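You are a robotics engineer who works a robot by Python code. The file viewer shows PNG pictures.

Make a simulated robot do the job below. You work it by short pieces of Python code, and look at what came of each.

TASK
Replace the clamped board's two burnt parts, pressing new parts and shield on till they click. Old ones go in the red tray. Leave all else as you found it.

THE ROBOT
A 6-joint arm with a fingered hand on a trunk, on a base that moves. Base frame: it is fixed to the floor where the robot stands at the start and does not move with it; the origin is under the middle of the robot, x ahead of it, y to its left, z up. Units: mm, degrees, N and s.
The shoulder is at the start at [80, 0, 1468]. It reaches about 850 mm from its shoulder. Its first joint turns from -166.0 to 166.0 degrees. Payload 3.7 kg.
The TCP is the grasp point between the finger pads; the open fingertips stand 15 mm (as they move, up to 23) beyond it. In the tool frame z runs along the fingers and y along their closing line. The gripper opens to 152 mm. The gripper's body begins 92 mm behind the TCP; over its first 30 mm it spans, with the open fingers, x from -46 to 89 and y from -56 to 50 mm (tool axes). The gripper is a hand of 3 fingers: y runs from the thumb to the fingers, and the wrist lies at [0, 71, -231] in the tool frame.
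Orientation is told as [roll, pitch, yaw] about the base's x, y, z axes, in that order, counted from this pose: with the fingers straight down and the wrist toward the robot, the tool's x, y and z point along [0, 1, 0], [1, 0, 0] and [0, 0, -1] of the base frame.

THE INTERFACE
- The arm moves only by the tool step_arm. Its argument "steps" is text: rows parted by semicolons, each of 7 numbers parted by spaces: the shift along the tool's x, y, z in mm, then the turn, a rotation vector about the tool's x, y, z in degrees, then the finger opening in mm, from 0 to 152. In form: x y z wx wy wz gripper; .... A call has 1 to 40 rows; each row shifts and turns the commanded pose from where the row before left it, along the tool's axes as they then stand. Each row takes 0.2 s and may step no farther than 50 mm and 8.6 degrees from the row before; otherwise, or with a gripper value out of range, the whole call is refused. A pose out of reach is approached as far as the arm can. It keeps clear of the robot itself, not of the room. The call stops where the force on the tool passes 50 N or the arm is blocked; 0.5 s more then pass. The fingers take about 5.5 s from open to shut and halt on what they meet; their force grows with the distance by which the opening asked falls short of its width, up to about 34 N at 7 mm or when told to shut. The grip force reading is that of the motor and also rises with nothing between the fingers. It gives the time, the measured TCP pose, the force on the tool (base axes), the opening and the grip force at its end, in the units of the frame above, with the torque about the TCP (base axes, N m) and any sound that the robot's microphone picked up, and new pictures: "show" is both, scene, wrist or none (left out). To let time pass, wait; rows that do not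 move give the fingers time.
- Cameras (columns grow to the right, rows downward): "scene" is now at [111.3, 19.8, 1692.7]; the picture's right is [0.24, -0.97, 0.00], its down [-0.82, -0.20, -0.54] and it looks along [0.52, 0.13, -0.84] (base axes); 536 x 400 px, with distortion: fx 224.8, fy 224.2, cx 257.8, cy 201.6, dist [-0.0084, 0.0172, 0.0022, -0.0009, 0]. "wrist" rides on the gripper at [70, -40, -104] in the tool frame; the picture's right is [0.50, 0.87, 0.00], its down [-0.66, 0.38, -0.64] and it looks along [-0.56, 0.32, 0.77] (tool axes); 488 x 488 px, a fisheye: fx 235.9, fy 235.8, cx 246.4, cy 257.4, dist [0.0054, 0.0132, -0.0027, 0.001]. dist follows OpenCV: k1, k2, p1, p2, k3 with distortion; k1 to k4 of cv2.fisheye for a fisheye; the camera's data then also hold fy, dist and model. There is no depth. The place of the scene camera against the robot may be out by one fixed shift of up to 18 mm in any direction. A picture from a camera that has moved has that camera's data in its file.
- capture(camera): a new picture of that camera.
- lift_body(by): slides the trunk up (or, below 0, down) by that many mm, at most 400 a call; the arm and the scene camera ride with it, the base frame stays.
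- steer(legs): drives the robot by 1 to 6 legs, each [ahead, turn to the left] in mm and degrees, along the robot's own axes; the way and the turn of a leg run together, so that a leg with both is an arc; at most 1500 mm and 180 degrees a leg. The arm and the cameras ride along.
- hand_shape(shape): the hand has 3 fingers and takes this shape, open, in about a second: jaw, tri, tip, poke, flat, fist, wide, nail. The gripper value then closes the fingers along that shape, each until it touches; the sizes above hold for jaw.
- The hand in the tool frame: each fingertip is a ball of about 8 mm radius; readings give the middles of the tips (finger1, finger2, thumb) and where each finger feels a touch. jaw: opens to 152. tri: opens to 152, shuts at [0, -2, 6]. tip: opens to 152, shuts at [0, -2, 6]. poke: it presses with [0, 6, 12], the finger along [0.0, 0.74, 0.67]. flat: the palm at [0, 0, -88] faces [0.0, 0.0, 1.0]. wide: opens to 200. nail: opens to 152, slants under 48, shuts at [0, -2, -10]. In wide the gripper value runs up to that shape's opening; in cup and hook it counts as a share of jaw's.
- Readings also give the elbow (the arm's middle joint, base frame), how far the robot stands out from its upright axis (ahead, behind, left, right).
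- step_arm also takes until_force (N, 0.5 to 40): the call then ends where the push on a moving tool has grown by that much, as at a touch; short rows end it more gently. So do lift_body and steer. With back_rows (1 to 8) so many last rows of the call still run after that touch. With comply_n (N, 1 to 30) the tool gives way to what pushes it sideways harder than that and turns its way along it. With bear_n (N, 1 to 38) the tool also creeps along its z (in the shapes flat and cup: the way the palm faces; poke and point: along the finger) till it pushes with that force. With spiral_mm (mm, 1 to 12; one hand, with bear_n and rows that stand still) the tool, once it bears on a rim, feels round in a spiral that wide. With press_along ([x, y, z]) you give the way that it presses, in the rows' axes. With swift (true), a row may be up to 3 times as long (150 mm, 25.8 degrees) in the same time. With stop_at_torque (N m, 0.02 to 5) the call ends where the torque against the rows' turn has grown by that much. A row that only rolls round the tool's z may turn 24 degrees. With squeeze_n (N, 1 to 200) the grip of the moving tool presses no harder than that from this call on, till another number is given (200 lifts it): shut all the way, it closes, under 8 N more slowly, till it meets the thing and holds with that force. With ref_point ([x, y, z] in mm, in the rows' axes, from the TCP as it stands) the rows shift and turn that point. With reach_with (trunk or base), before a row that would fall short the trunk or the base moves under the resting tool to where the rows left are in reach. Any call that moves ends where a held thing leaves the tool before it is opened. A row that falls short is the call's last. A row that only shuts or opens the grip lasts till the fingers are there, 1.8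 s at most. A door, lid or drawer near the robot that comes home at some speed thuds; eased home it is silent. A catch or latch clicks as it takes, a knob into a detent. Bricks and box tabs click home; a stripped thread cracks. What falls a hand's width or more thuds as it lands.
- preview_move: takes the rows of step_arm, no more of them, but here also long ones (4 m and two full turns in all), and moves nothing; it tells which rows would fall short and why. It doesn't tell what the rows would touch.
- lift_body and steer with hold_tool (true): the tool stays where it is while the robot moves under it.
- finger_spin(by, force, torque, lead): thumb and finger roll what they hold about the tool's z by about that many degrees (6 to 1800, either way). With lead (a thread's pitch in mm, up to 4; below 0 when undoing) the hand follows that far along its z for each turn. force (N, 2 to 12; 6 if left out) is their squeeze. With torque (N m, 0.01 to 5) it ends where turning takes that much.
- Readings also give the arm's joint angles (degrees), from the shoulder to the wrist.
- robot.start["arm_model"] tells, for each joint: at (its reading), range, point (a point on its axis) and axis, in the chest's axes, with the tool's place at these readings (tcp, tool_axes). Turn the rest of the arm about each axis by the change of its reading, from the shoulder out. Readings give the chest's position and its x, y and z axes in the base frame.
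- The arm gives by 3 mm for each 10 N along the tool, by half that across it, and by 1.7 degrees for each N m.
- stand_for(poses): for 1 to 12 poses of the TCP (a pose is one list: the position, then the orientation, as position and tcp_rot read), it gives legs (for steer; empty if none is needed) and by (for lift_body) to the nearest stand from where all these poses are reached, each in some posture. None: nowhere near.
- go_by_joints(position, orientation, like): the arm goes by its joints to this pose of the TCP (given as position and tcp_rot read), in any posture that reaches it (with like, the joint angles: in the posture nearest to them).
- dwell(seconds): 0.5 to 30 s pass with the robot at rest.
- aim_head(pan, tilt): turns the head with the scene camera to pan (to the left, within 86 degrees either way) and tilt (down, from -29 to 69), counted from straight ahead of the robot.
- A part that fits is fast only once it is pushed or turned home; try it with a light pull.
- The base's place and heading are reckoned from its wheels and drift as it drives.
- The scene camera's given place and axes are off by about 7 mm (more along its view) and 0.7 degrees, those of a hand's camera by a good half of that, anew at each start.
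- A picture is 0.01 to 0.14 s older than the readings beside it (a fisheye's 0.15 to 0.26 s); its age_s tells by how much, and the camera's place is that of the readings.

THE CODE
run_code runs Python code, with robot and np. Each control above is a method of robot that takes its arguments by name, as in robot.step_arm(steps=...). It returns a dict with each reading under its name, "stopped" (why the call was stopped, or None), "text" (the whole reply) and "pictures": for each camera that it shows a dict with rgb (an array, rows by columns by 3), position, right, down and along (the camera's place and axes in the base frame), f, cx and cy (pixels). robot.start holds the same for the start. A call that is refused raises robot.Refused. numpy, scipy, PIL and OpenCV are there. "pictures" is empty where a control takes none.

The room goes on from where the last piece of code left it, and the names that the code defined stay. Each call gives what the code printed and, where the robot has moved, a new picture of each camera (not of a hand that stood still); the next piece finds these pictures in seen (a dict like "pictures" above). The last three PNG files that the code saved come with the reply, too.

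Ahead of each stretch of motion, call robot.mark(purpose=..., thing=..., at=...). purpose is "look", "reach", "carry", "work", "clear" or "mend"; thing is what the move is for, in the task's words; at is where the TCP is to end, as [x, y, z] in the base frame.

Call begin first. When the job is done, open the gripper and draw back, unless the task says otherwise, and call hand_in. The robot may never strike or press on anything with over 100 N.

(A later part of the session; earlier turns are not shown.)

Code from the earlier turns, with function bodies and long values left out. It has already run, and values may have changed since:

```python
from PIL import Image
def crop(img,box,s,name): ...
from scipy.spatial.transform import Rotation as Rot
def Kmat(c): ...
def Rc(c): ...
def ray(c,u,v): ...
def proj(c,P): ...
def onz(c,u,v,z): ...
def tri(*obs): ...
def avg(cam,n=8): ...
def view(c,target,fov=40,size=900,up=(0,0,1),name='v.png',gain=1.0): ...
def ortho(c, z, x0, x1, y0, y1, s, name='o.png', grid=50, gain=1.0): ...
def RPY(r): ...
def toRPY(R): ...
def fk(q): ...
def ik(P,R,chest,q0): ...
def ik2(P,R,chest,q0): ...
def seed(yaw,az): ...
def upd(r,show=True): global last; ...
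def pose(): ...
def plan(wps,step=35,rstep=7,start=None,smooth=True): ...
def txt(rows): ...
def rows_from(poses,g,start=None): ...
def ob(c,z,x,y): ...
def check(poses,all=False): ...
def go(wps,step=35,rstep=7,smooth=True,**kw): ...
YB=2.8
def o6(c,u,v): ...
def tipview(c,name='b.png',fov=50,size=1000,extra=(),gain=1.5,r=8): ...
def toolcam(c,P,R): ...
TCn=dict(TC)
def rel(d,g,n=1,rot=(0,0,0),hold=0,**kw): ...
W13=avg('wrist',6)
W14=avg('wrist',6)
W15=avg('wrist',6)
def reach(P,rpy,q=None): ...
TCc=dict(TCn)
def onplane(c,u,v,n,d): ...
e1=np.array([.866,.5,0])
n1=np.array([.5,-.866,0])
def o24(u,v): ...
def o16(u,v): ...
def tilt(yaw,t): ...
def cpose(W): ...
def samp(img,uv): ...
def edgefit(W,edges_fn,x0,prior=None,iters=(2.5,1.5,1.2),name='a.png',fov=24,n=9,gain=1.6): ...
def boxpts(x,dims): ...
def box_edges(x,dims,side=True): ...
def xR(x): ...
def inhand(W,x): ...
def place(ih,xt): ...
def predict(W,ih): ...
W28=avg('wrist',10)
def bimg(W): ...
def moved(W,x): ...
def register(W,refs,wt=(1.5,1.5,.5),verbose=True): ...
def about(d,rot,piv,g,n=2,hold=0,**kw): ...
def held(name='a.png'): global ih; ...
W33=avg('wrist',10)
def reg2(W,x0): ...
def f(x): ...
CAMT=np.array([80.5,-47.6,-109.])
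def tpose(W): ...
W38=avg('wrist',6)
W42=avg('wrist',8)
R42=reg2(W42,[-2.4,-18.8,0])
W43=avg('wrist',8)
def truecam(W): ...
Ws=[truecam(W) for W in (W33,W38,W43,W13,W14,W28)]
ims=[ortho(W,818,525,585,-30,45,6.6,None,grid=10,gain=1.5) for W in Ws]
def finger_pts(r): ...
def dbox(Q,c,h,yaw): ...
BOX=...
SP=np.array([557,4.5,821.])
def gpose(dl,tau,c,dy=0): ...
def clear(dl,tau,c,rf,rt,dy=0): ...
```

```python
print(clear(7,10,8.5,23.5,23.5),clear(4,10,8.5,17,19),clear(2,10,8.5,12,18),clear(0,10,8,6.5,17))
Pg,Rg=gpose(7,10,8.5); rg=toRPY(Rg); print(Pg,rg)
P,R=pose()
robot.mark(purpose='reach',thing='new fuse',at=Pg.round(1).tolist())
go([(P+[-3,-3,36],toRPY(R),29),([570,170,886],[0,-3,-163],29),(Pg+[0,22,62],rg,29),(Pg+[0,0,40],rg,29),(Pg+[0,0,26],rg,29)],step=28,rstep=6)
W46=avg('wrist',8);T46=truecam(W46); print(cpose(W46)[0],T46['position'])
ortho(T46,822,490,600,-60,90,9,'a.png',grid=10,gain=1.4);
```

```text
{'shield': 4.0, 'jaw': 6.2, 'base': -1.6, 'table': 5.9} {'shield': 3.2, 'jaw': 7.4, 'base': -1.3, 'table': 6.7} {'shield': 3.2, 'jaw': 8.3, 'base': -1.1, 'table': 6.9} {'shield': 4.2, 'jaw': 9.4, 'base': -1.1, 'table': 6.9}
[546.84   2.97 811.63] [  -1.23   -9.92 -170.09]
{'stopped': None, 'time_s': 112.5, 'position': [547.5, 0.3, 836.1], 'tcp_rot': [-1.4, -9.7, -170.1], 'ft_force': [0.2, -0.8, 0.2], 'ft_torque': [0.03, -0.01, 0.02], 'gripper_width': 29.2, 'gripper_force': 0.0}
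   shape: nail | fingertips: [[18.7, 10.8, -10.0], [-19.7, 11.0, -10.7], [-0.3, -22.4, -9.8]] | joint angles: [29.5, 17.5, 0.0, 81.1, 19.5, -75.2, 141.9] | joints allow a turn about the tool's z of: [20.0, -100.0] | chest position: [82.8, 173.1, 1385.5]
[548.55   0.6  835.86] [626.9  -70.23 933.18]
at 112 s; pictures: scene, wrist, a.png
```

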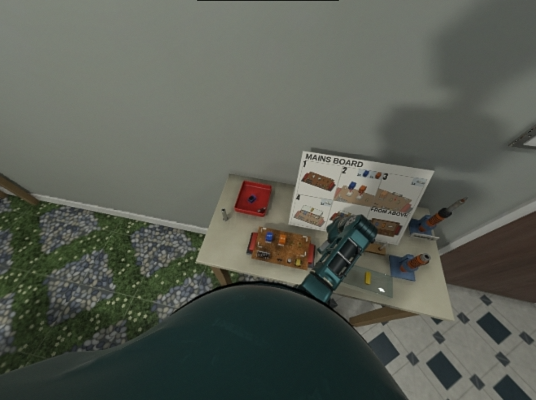

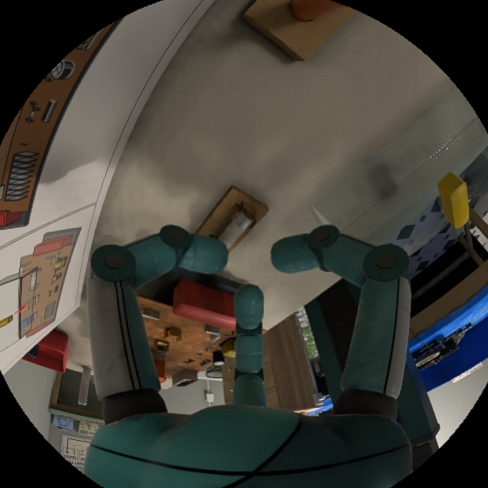

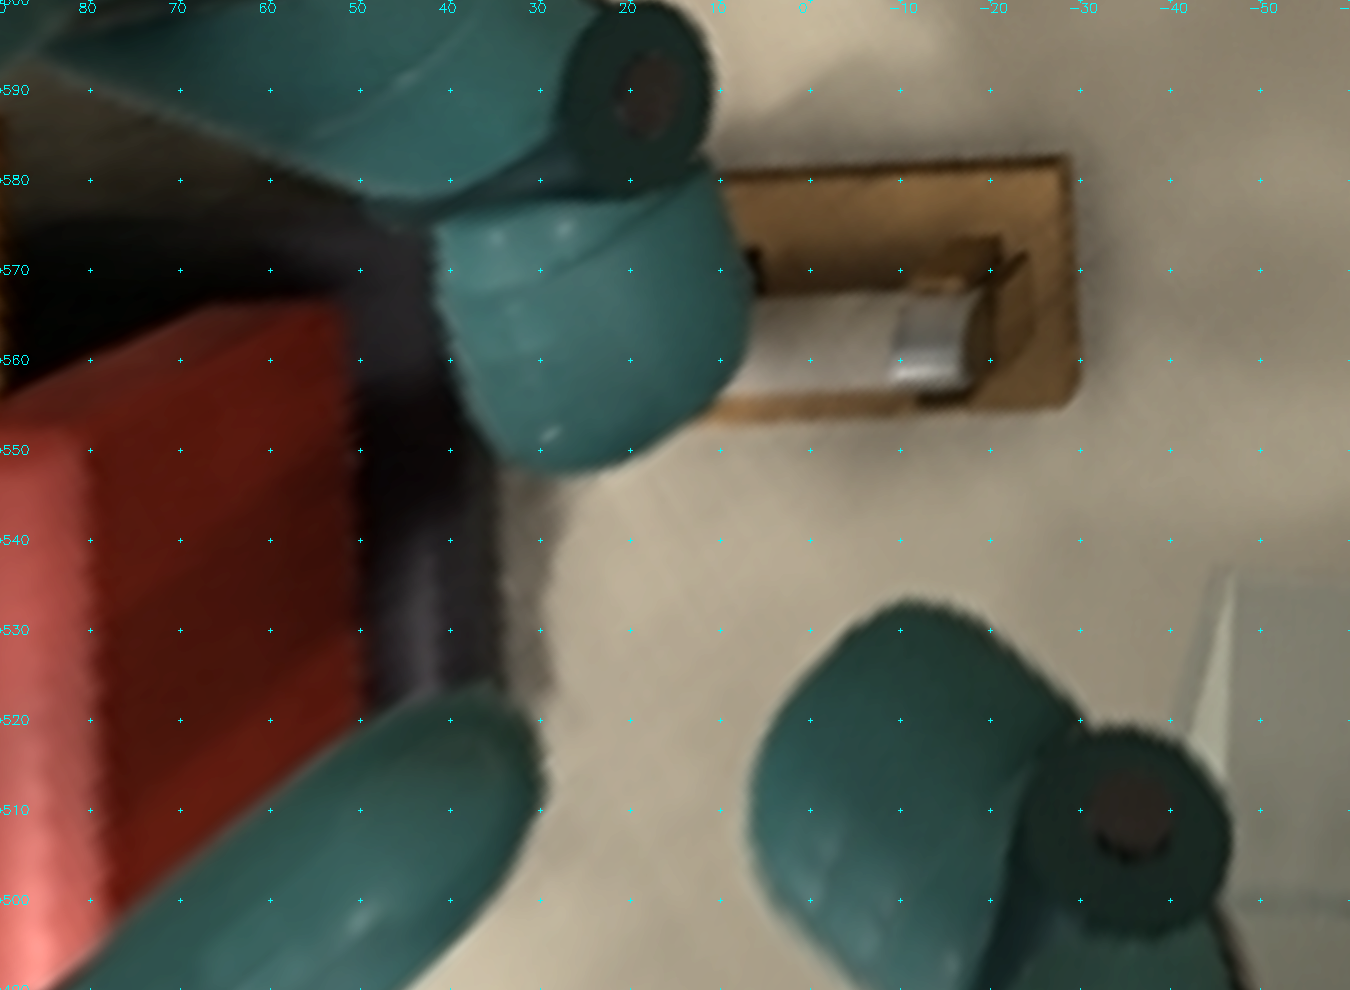

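```python
SP=np.array([558.3,3,816.])
BOX={'shield':([480,-122,821],[36.5,85.5,19],-2.5),'jaw':([529,70,825],[35,9,17],2.8),'base':([558.3,3,804],[15,25,3],2.8),'table':([557,0,792],[200,200,10],0)}
print(clear(7,10,8.5,23.5,23.5),clear(4,10,8.5,17,19),clear(2,10,8.5,12,18),clear(0,10,8,6.5,17))
Pg,Rg=gpose(7,10,8.5); d=Pg-(cpose(W46)[0]); print(d)
P,R=pose()
rows=[np.r_[R.T@np.array([d[0],d[1],-5]),0,0,0,29]]+[np.r_[R.T@np.array([0,0,-z]),0,0,0,29] for z in (5,5,4,3,2,1.5,1.5,1.2,1.2)]
upd(robot.step_arm(steps=txt(rows),until_force=2))
W47=avg('wrist',8);T47=truecam(W47); print(cpose(W47)[0],T47['position'])
ortho(T47,817,500,600,-60,70,10,'a.png',grid=10,gain=1.6);v=tipview(W47,fov=50,gain=1.7)
```

```text
{'shield': 4.1, 'jaw': 4.4, 'base': -2.6, 'table': 1.9} {'shield': 3.0, 'jaw': 5.1, 'base': -2.3, 'table': 2.7} {'shield': 2.8, 'jaw': 5.9, 'base': -2.1, 'table': 2.9} {'shield': 3.6, 'jaw': 6.6, 'base': -2.1, 'table': 2.9}
[ -0.41   0.86 -29.23]
{'stopped': None, 'time_s': 115.1, 'position': [545.5, 2.8, 807.4], 'tcp_rot': [-1.3, -9.9, -170.1], 'ft_force': [-0.6, 0.2, 1.5], 'ft_torque': [0.01, 0.0, 0.0], 'gripper_width': 29.1, 'gripper_force': 0.0}
   shape: nail | fingertips: [[18.7, 10.8, -10.0], [-19.7, 11.0, -10.7], [-0.1, -21.8, -11.6]] | touch: [-, -, [0.2, -24.0, -3.0]] | joint angles: [29.3, 17.5, 0.0, 74.9, 19.8, -69.3, 140.0] | joints allow a turn about the tool's z of: [20.0, -80.0] | chest position: [82.7, 173.7, 1386.4]
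[547.25   2.54 806.63] [625.8  -68.04 903.98]
at 115 s; pictures: scene, wrist, a.png, b.png
```

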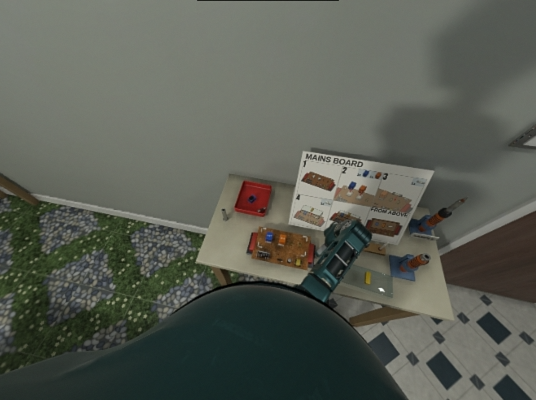

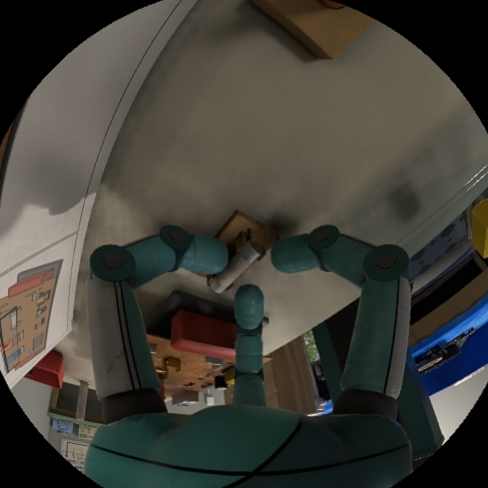

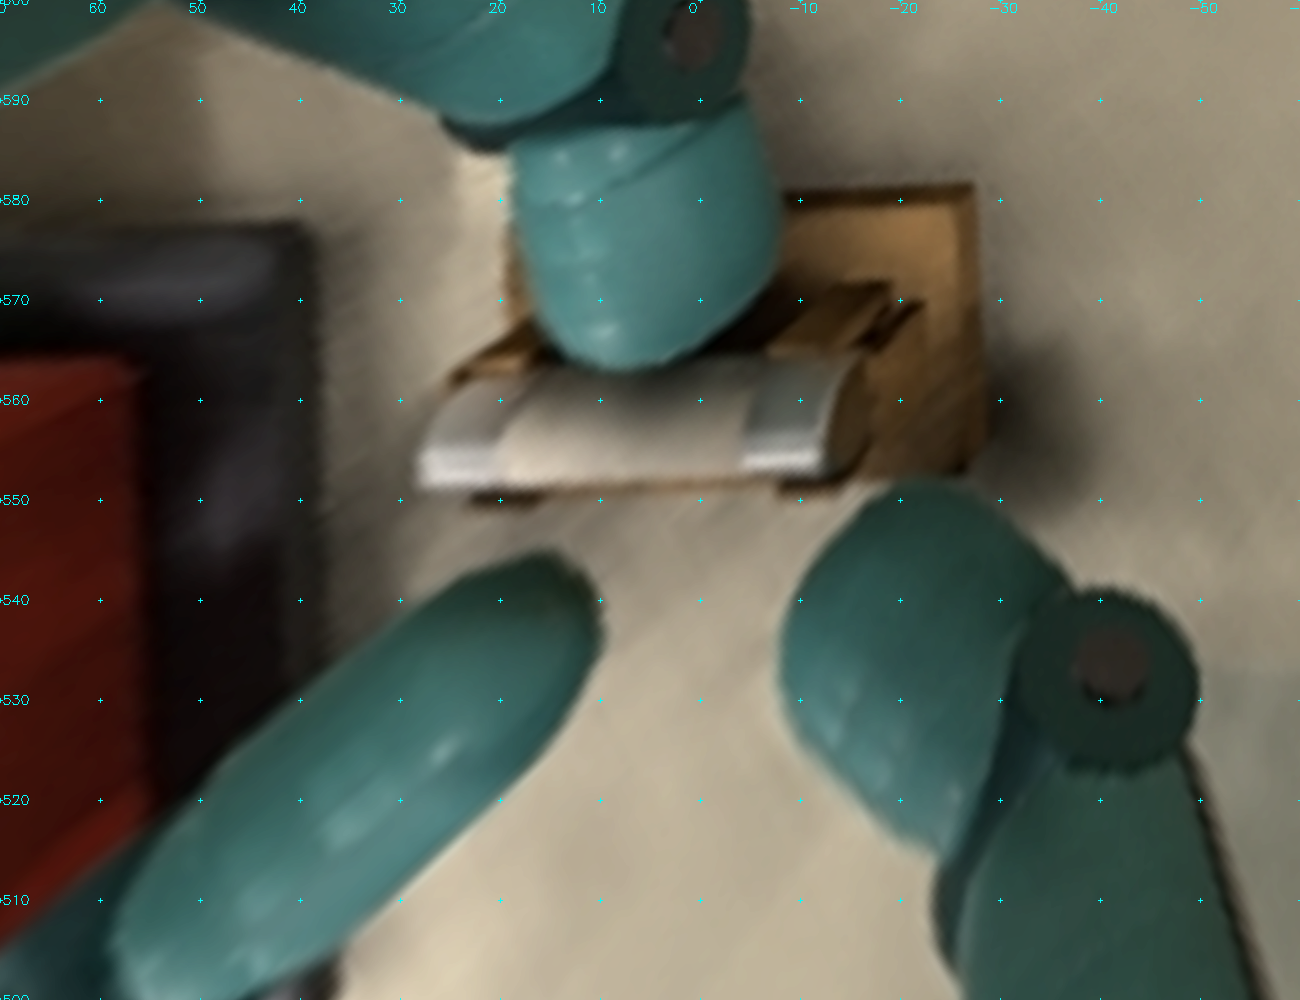

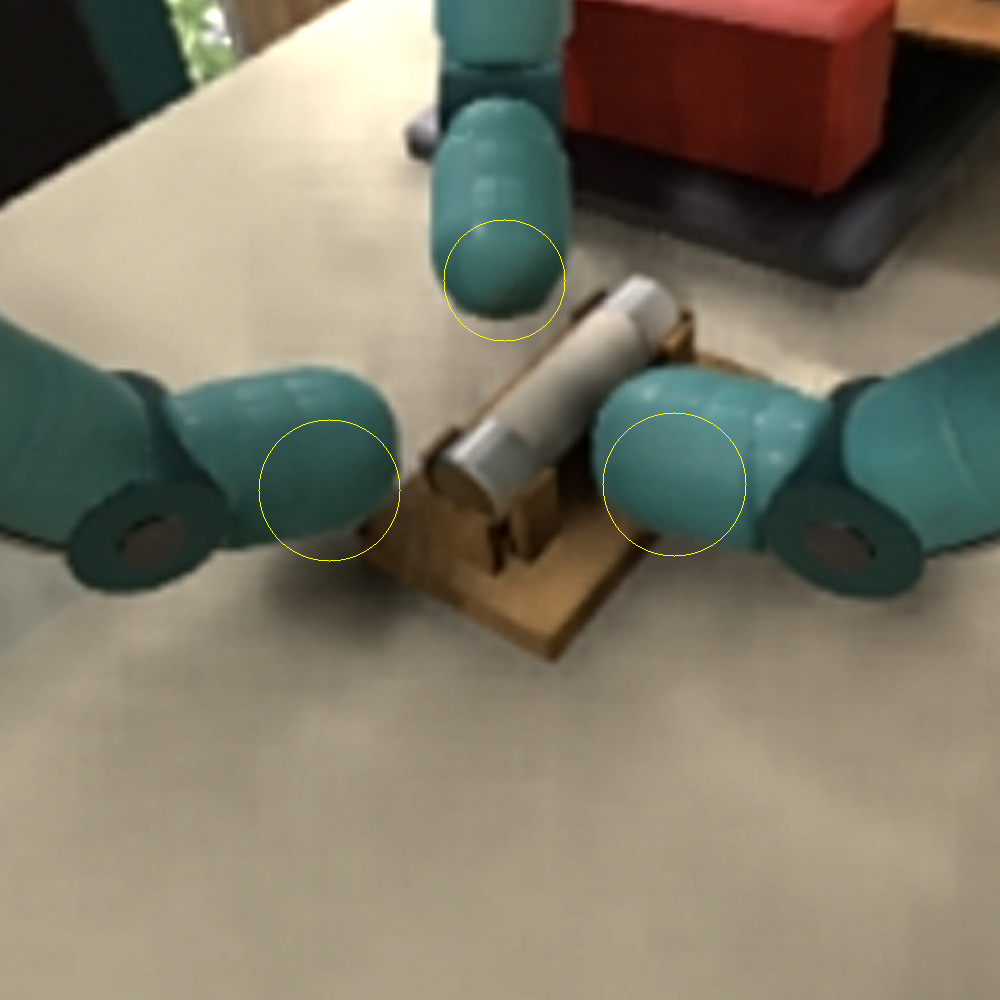

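```python
about([0,0,0.2],[0,0,-7],[10.4,1.5,10],0,n=3,hold=5,squeeze_n=8)
W48=avg('wrist',8);T48=truecam(W48); print(cpose(W48)[0],T48['position'])
ortho(T48,817,500,600,-60,70,10,'a.png',grid=10,gain=1.6);v=tipview(W48,fov=50,gain=1.7)
```

```text
{'stopped': None, 'time_s': 117.2, 'position': [544.9, 4.3, 808.3], 'tcp_rot': [-1.4, -9.7, -177.0], 'ft_force': [-1.8, -0.2, 1.9], 'ft_torque': [0.01, -0.02, 0.0], 'gripper_width': 12.1, 'gripper_force': 5.7}
   mean force: [-0.57, 0.58, 0.98] | shape: nail | fingertips: [[11.1, 5.3, -13.1], [-4.7, 3.2, -11.5], [-0.1, -19.6, -9.7]] | touch: [[10.1, -0.1, -9.0], [-4.3, -2.8, -10.4], [-0.1, -12.8, -10.0]] | joint angles: [28.8, 16.8, 0.0, 75.9, 16.8, -67.4, 147.6] | joints allow a turn about the tool's z of: [20.0, -90.0] | chest position: [82.4, 173.9, 1386.4]
[545.14   2.67 808.21] [614.64 -77.08 905.36]
at 117 s; pictures: scene, wrist, a.png, b.png
```

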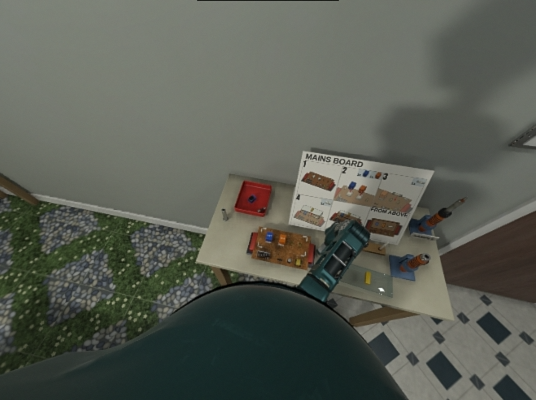

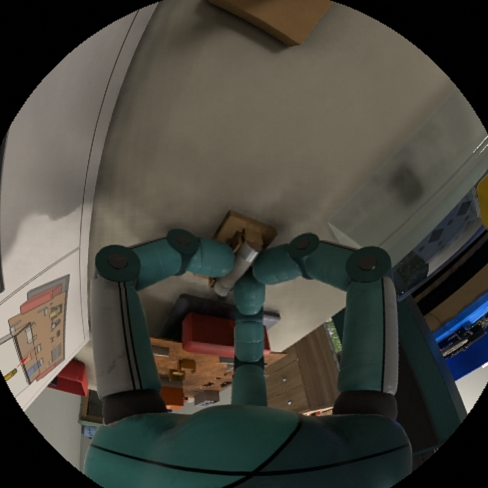

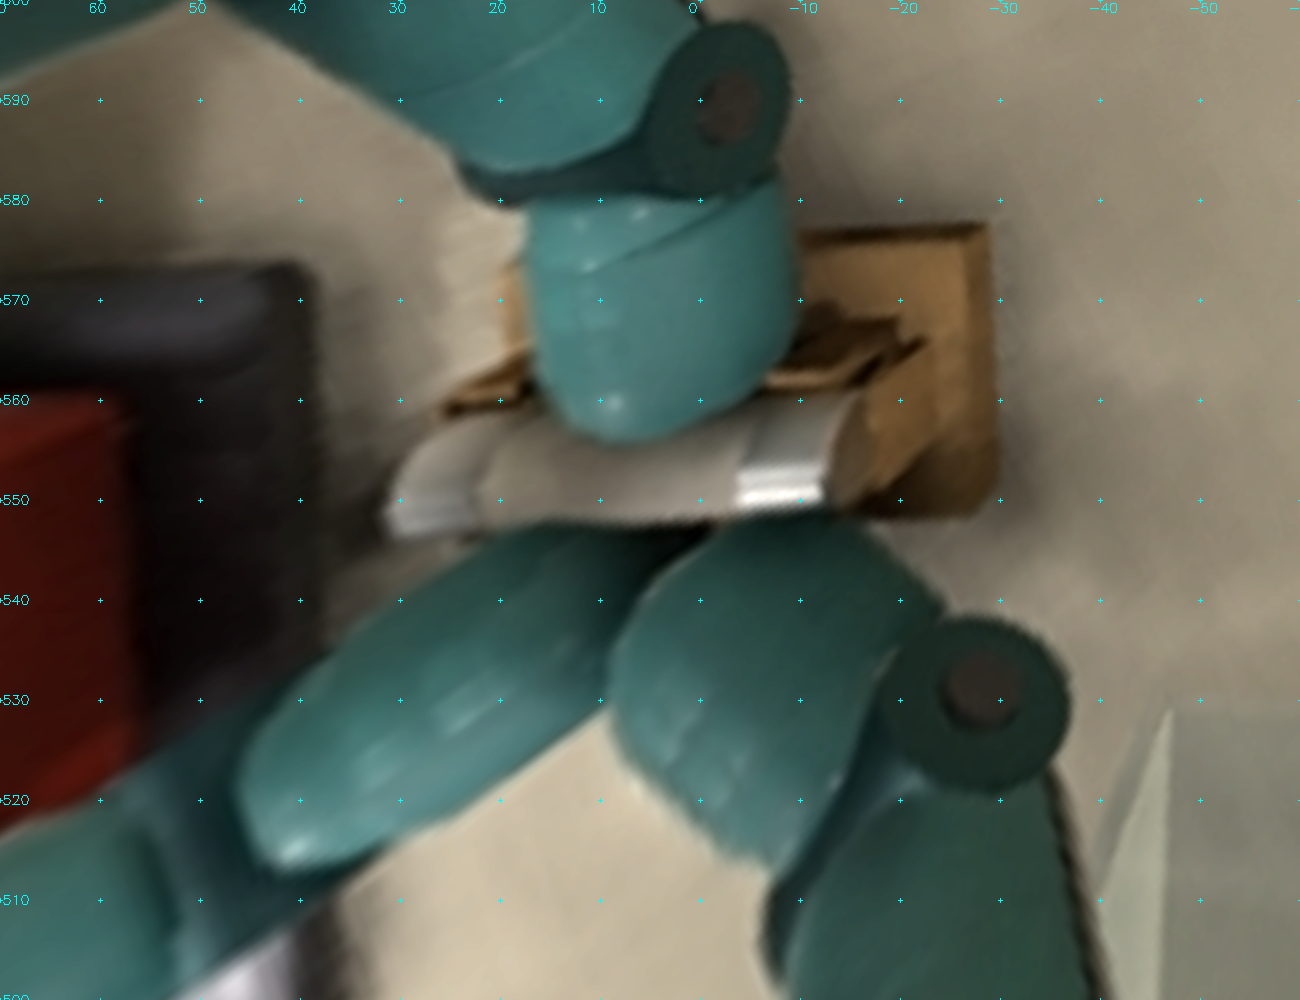

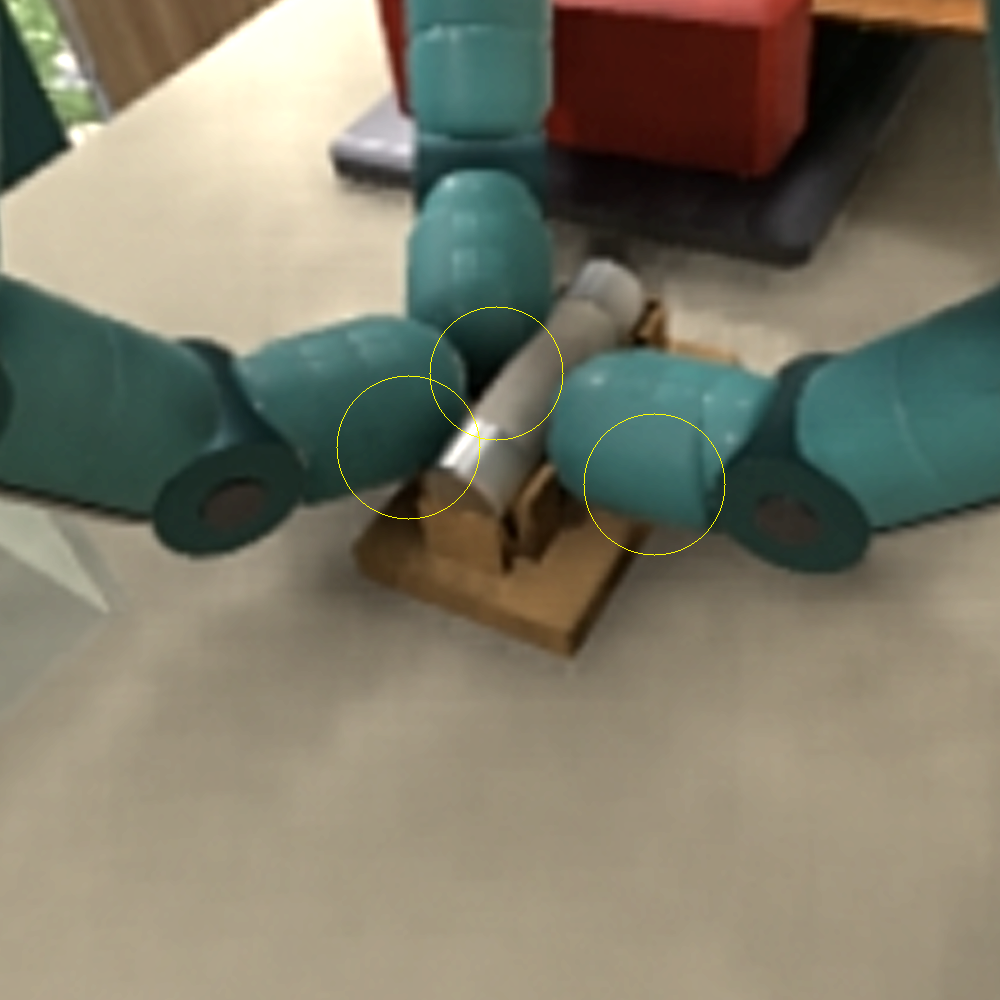

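```python
robot.mark(purpose='carry',thing='new fuse',at=[545,4,820])
P,R=pose()
rows=[np.r_[R.T@np.array([0,0,z]),0,0,0,0] for z in (1,1,1,1,1,1.5,2,2.5,0,0)]
upd(robot.step_arm(steps=txt(rows),squeeze_n=9))
W49=avg('wrist',8);T49=truecam(W49); print(cpose(W49)[0],T49['position'])
ortho(T49,828,500,600,-60,70,10,'a.png',grid=10,gain=1.6);v=tipview(W49,fov=40,gain=1.7)
```

```text
{'stopped': None, 'time_s': 119.3, 'position': [545.5, 1.6, 818.2], 'tcp_rot': [-1.4, -9.7, -177.0], 'ft_force': [-0.5, 0.3, -0.3], 'ft_torque': [0.0, 0.01, 0.01], 'gripper_width': 10.8, 'gripper_force': 6.3}
   mean force: [-0.2, 0.13, -0.23] | shape: nail | fingertips: [[9.0, 4.9, -12.5], [-6.0, 2.9, -10.8], [-0.1, -19.6, -9.7]] | touch: [-, [-4.1, -2.0, -10.1], [0.0, -13.3, -9.6]] | joint angles: [28.9, 16.7, 0.0, 78.5, 16.5, -69.7, 148.3] | joints allow a turn about the tool's z of: [20.0, -100.0] | chest position: [83.1, 173.6, 1386.3]
[545.77   2.73 819.42] [615.14 -76.87 916.78]
at 119 s; pictures: scene, wrist, a.png, b.png
```

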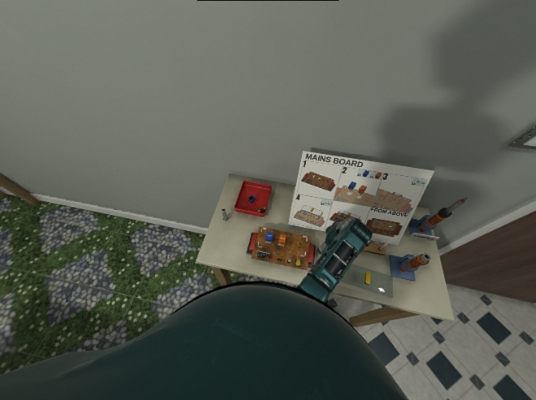

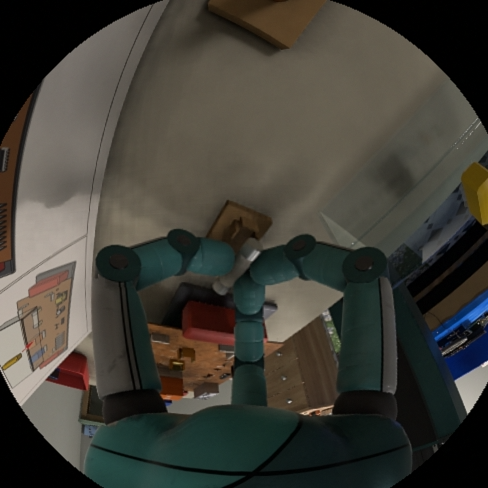

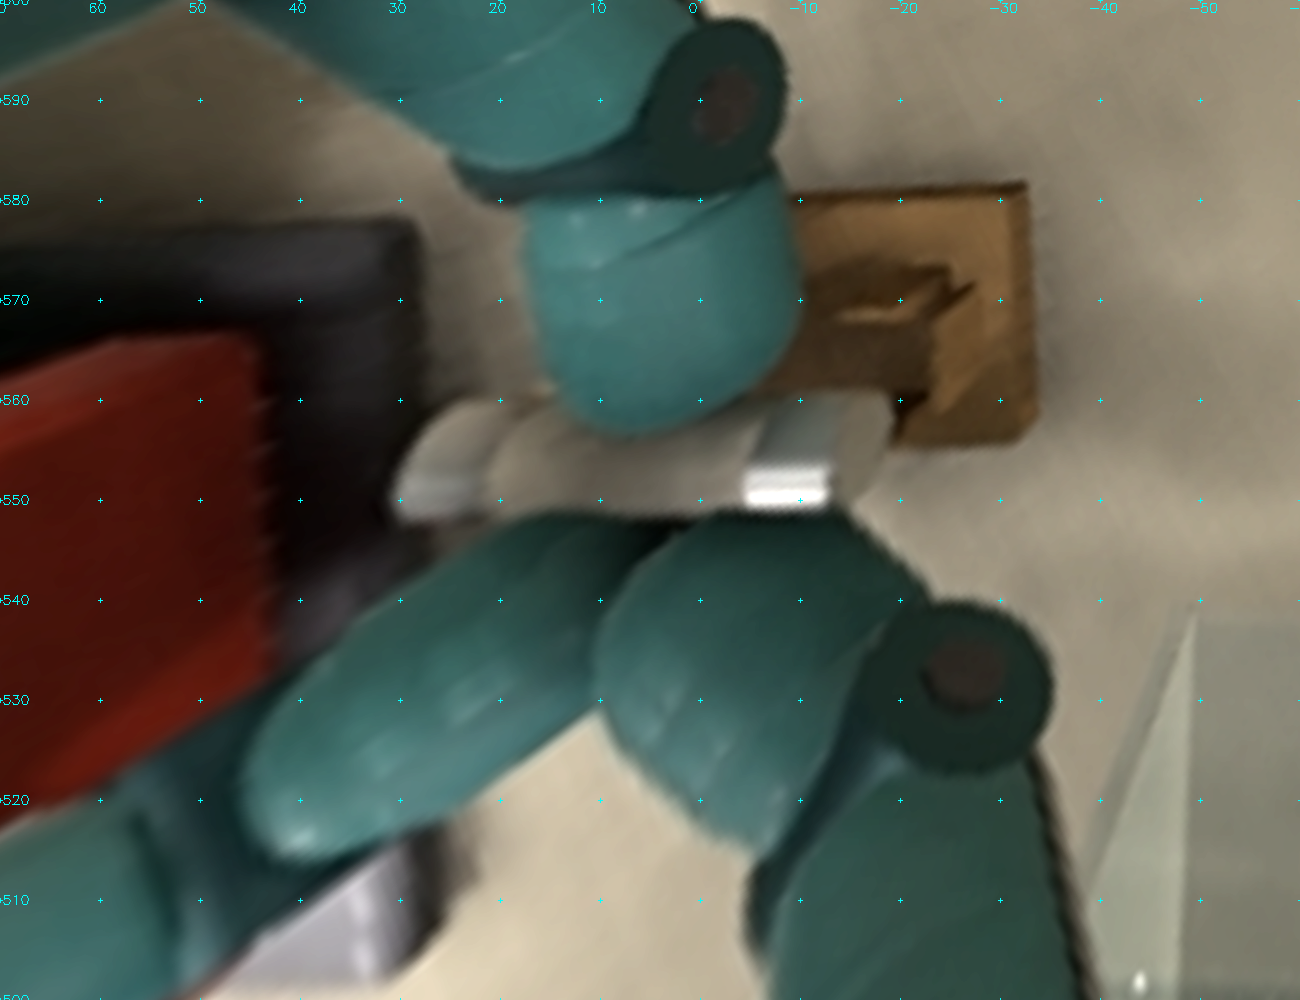

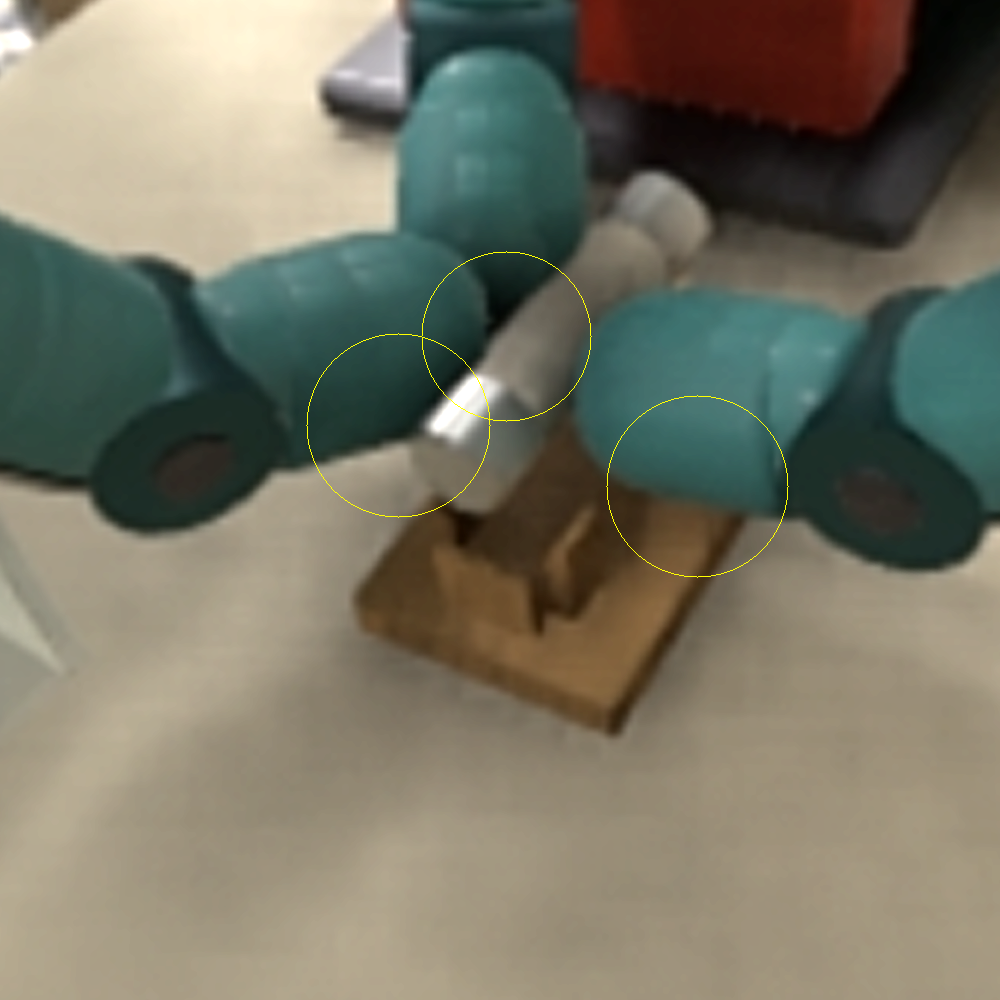

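```python
P,R=pose()
robot.mark(purpose='carry',thing='new fuse',at=[533.5,131,828])
go([(P+[0,-1,37],[-1,-7,-177.1],0),([537,90,860],[0,-1,-177.2],0),([533.5,129,853],[0,0,-177.2],0),([533.5,131,842],[0,0,-177.2],0)],step=13,rstep=4)
W50=avg('wrist',10);R50=reg2(W50,[-2.4,-18.8,0]); print(tpose(R50)[0],toRPY(tpose(R50)[1]),'old',tpose(R42)[0],toRPY(tpose(R42)[1]))
def toolortho(W,z,name=None,gain=1.7):
    c=dict(TCn); c['rgb']=W['rgb']; Rr=RPY([0,0,180]); c['position']=Rr@CAMT
    for k in('right','down','along'): c[k]=Rr@TCn[k]
    return ortho(c,z,-10,26,-30,30,14,name,grid=5,gain=gain)
Image.fromarray(np.vstack([toolortho(W42,12),toolortho(W50,12)])).save('a.png')
ortho(R50,835,490,570,80,170,10,'b.png',grid=10,gain=1.6);
```

```text
{'stopped': None, 'time_s': 122.7, 'position': [534.8, 133.8, 839.5], 'tcp_rot': [0.1, -0.2, -177.2], 'ft_force': [-1.7, -0.2, -0.1], 'ft_torque': [0.0, 0.06, 0.02], 'gripper_width': 10.8, 'gripper_force': 5.9}
   shape: nail | fingertips: [[9.0, 4.9, -12.5], [-6.0, 2.9, -10.8], [-0.1, -19.6, -9.7]] | touch: [-, [-4.4, -1.9, -9.1], [0.2, -13.5, -10.4]] | joint angles: [10.4, 1.2, 0.0, 102.1, 8.1, -64.2, 167.7] | joints allow a turn about the tool's z of: [0.0, -100.0] | chest position: [83.2, 173.6, 1386.3]
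reg [-1.34 -0.94  2.44  0.11 -0.41 -0.16] 385 med 0.11
[524.86 124.59 836.84] [  -0.14    0.11 -177.18] old [523.34 122.72 819.58] [   0.02    0.75 -177.44]
at 123 s; pictures: scene, wrist, a.png, b.png
```

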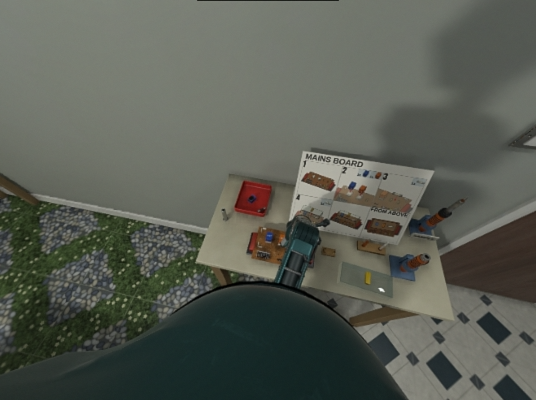

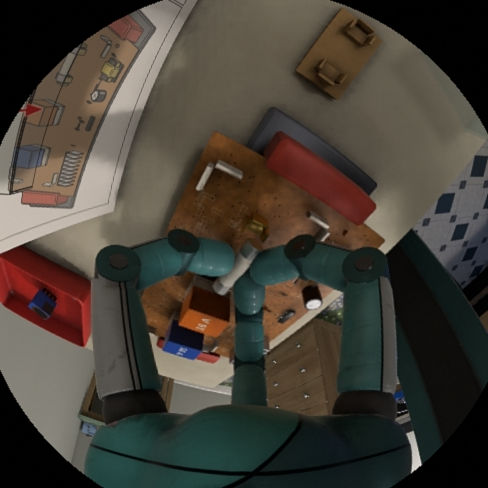

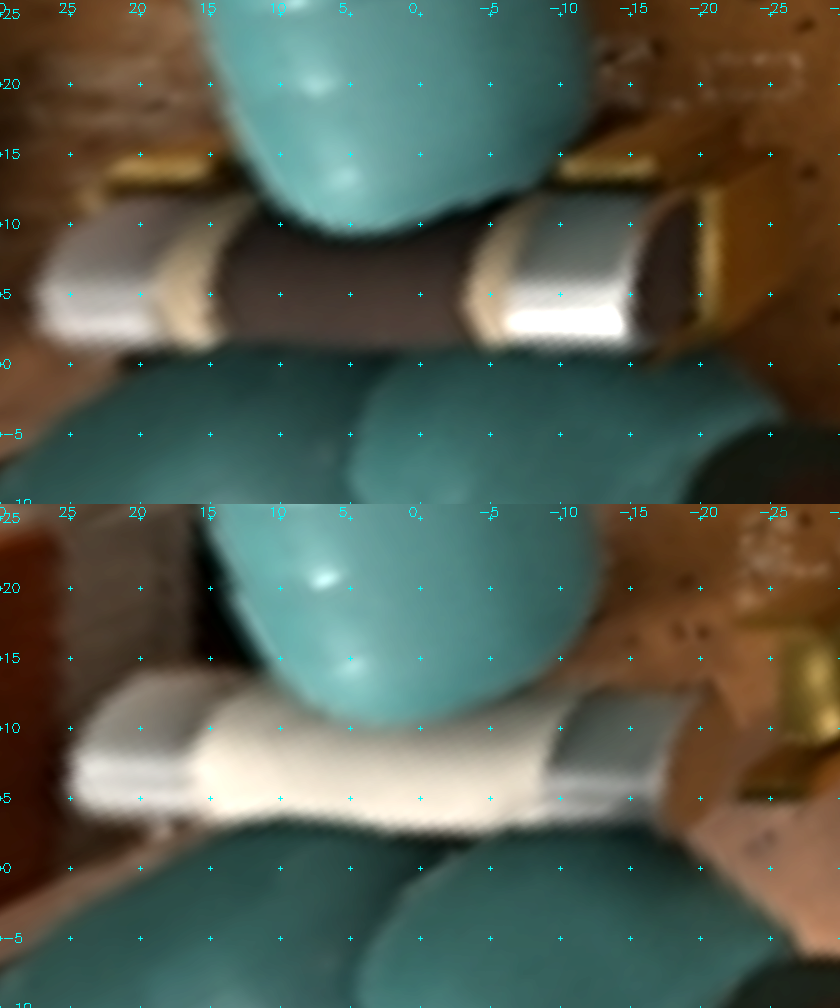

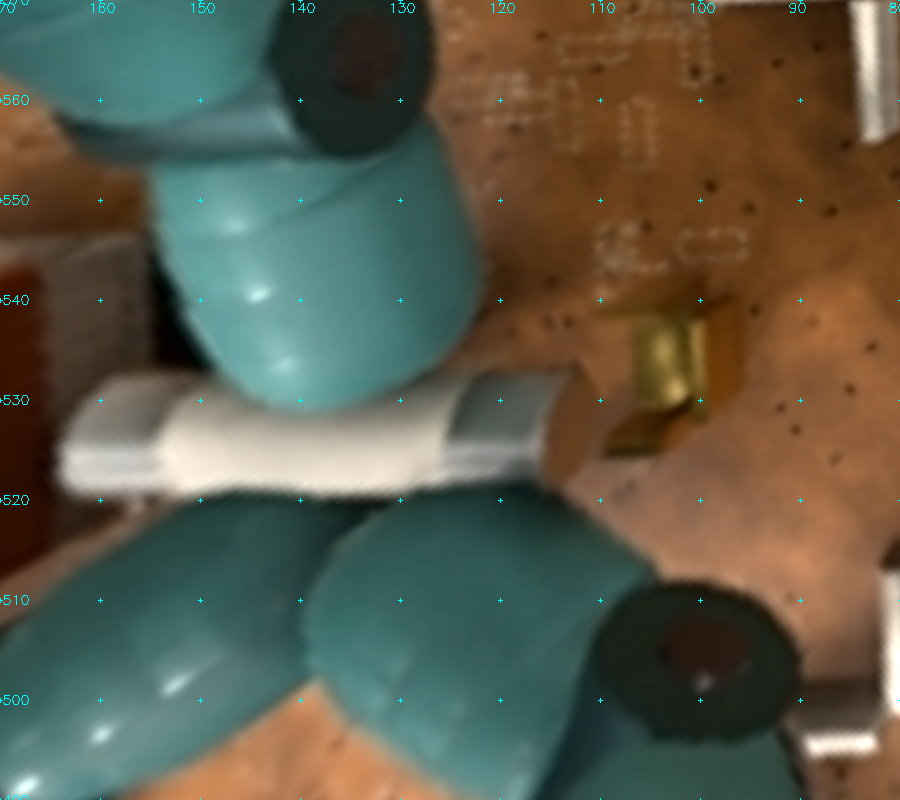

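```python
about([-1.35,-2.2,-6],[0,0,1.5],[7.4,0,10],0,n=3)
W51=avg('wrist',10);R51=reg2(W51,[-2.4,-18.8,0])
def fuse_est(W):
    P,R=tpose(W); return P+R@np.array([-0.1,-7.4,-10])
print(tpose(R51)[0],toRPY(tpose(R51)[1]),'fuse',fuse_est(R51))
Image.fromarray(np.vstack([toolortho(W42,12),toolortho(W51,12)])).save('a.png')
Image.fromarray(np.vstack([ortho(R42,833,512,548,90,155,14,None,grid=5,gain=1.7),ortho(R51,fuse_est(R51)[2],512,548,90,155,14,None,grid=5,gain=1.7)])).save('b.png')
```

```text
{'stopped': None, 'time_s': 123.7, 'position': [531.4, 130.5, 835.9], 'tcp_rot': [0.0, -0.3, -175.6], 'ft_force': [0.1, -0.2, 0.2], 'ft_torque': [0.0, -0.01, 0.01], 'gripper_width': 10.8, 'gripper_force': 6.2}
   shape: nail | fingertips: [[9.0, 4.9, -12.5], [-6.0, 2.9, -10.8], [-0.1, -19.6, -9.7]] | touch: [-, [-4.2, -1.6, -9.5], [0.0, -12.8, -9.3]] | joint angles: [11.4, 0.8, 0.0, 101.3, 9.8, -63.6, 164.9] | joints allow a turn about the tool's z of: [0.0, -100.0] | chest position: [83.1, 173.7, 1386.3]
reg [-0.26 -1.11  1.38  0.02 -0.5  -0.36] 304 med 0.11
[524.13 122.45 830.09] [  -0.09    0.26 -176.08] fuse [531.47 123.04 840.12]
at 124 s; pictures: scene, wrist, a.png, b.png
```

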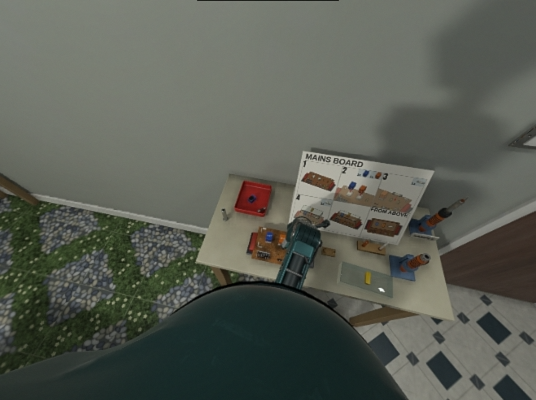

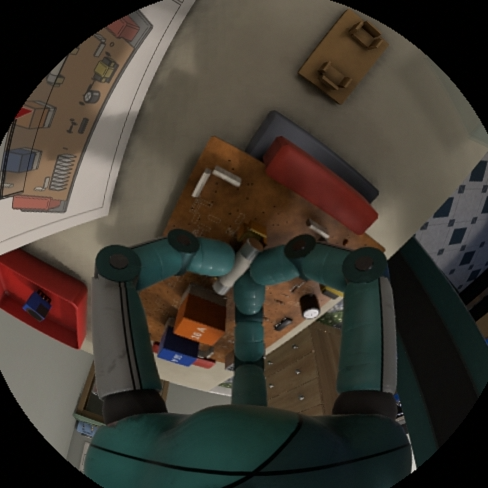

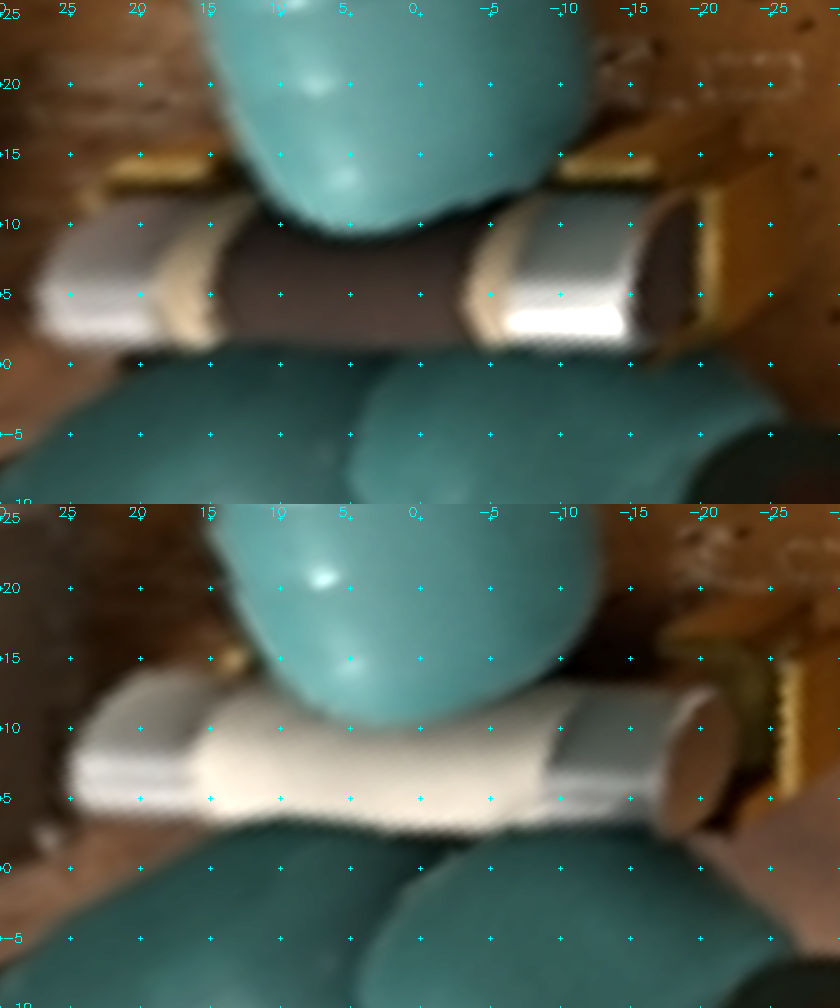

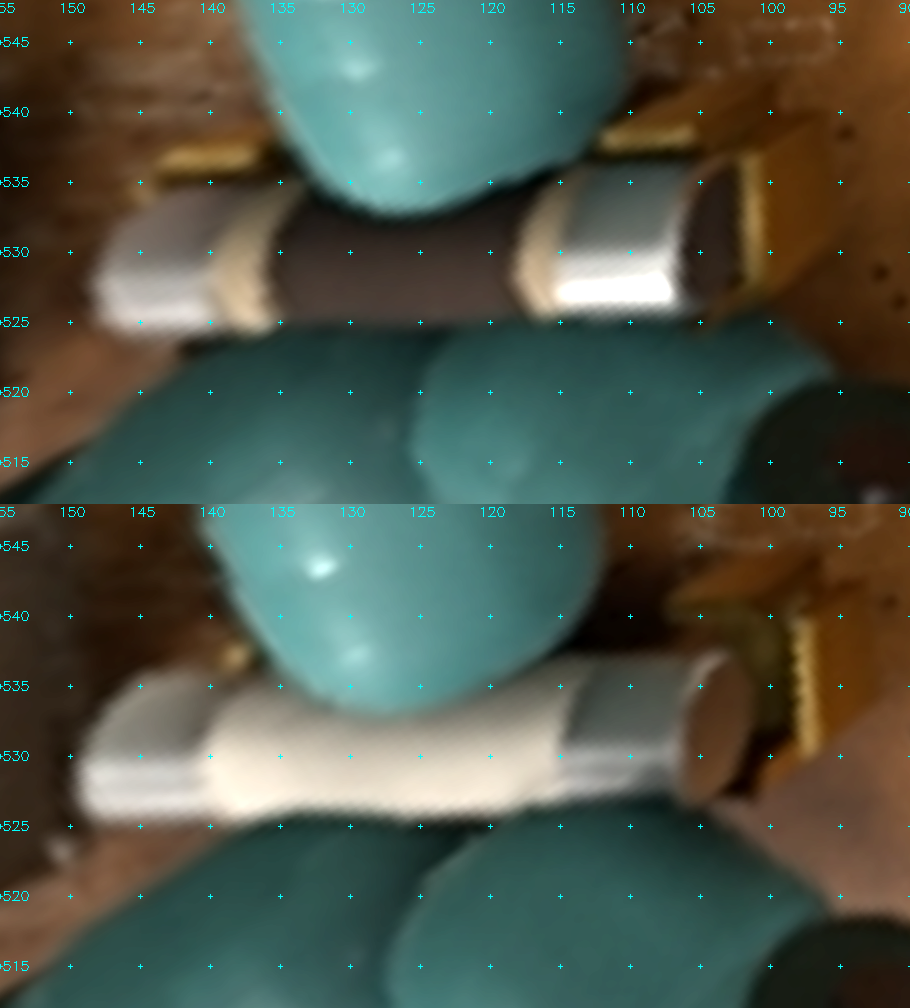

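```python
robot.mark(purpose='work',thing='new fuse',at=[532,130.5,827])
P,R=pose()
rows=[np.r_[R.T@np.array([-0.8,-0.1,-0.6]),0,0,0,0]]+[np.r_[R.T@np.array([0,0,-1.1]),0,0,0,0]]*9
upd(robot.step_arm(steps=txt(rows),until_force=4))
def fuse_look():
    W=avg('wrist',10);Rr=reg2(W,[-2.4,-18.8,0]); print(tpose(Rr)[0],toRPY(tpose(Rr)[1]),'fuse',fuse_est(Rr))
    Image.fromarray(np.vstack([ortho(R42,833,512,548,90,155,14,None,grid=5,gain=1.7),ortho(Rr,833,512,548,90,155,14,None,grid=5,gain=1.7)])).save('b.png'); return W,Rr
W52,R52=fuse_look()
Image.fromarray(np.vstack([toolortho(W51,12),toolortho(W52,12)])).save('a.png')
```

```text
{'stopped': "stopped in row 8: the force on the tool changed by as much as was asked; the commanded pose now lies on the row's line, as far along as the tool got", 'time_s': 125.8, 'position': [530.2, 129.9, 829.7], 'tcp_rot': [0.0, -0.2, -175.6], 'ft_force': [1.5, -0.2, 1.1], 'ft_torque': [0.0, 0.01, 0.0], 'gripper_width': 11.5, 'gripper_force': 9.0}
   shape: nail | fingertips: [[7.7, 5.6, -13.3], [-5.7, 3.5, -10.8], [0.4, -18.1, -10.2]] | touch: [-, [-2.8, -0.1, -10.3], [0.2, -12.1, -10.4]] | joint angles: [11.5, 0.6, 0.0, 100.7, 9.9, -62.6, 164.7] | joints allow a turn about the tool's z of: [0.0, -100.0] | chest position: [82.9, 173.7, 1386.3] | stopped in row 8: the force on the tool changed by as much as was asked; the commanded pose now lies on the row's line, as far along as the tool got
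reg [ 0.4  -0.4  -1.51  0.15 -0.55  0.03] 246 med 0.13
[522.07 122.16 824.27] [  -0.13    0.26 -175.77] fuse [529.4  122.78 834.3 ]
at 126 s; pictures: scene, wrist, b.png, a.png
```

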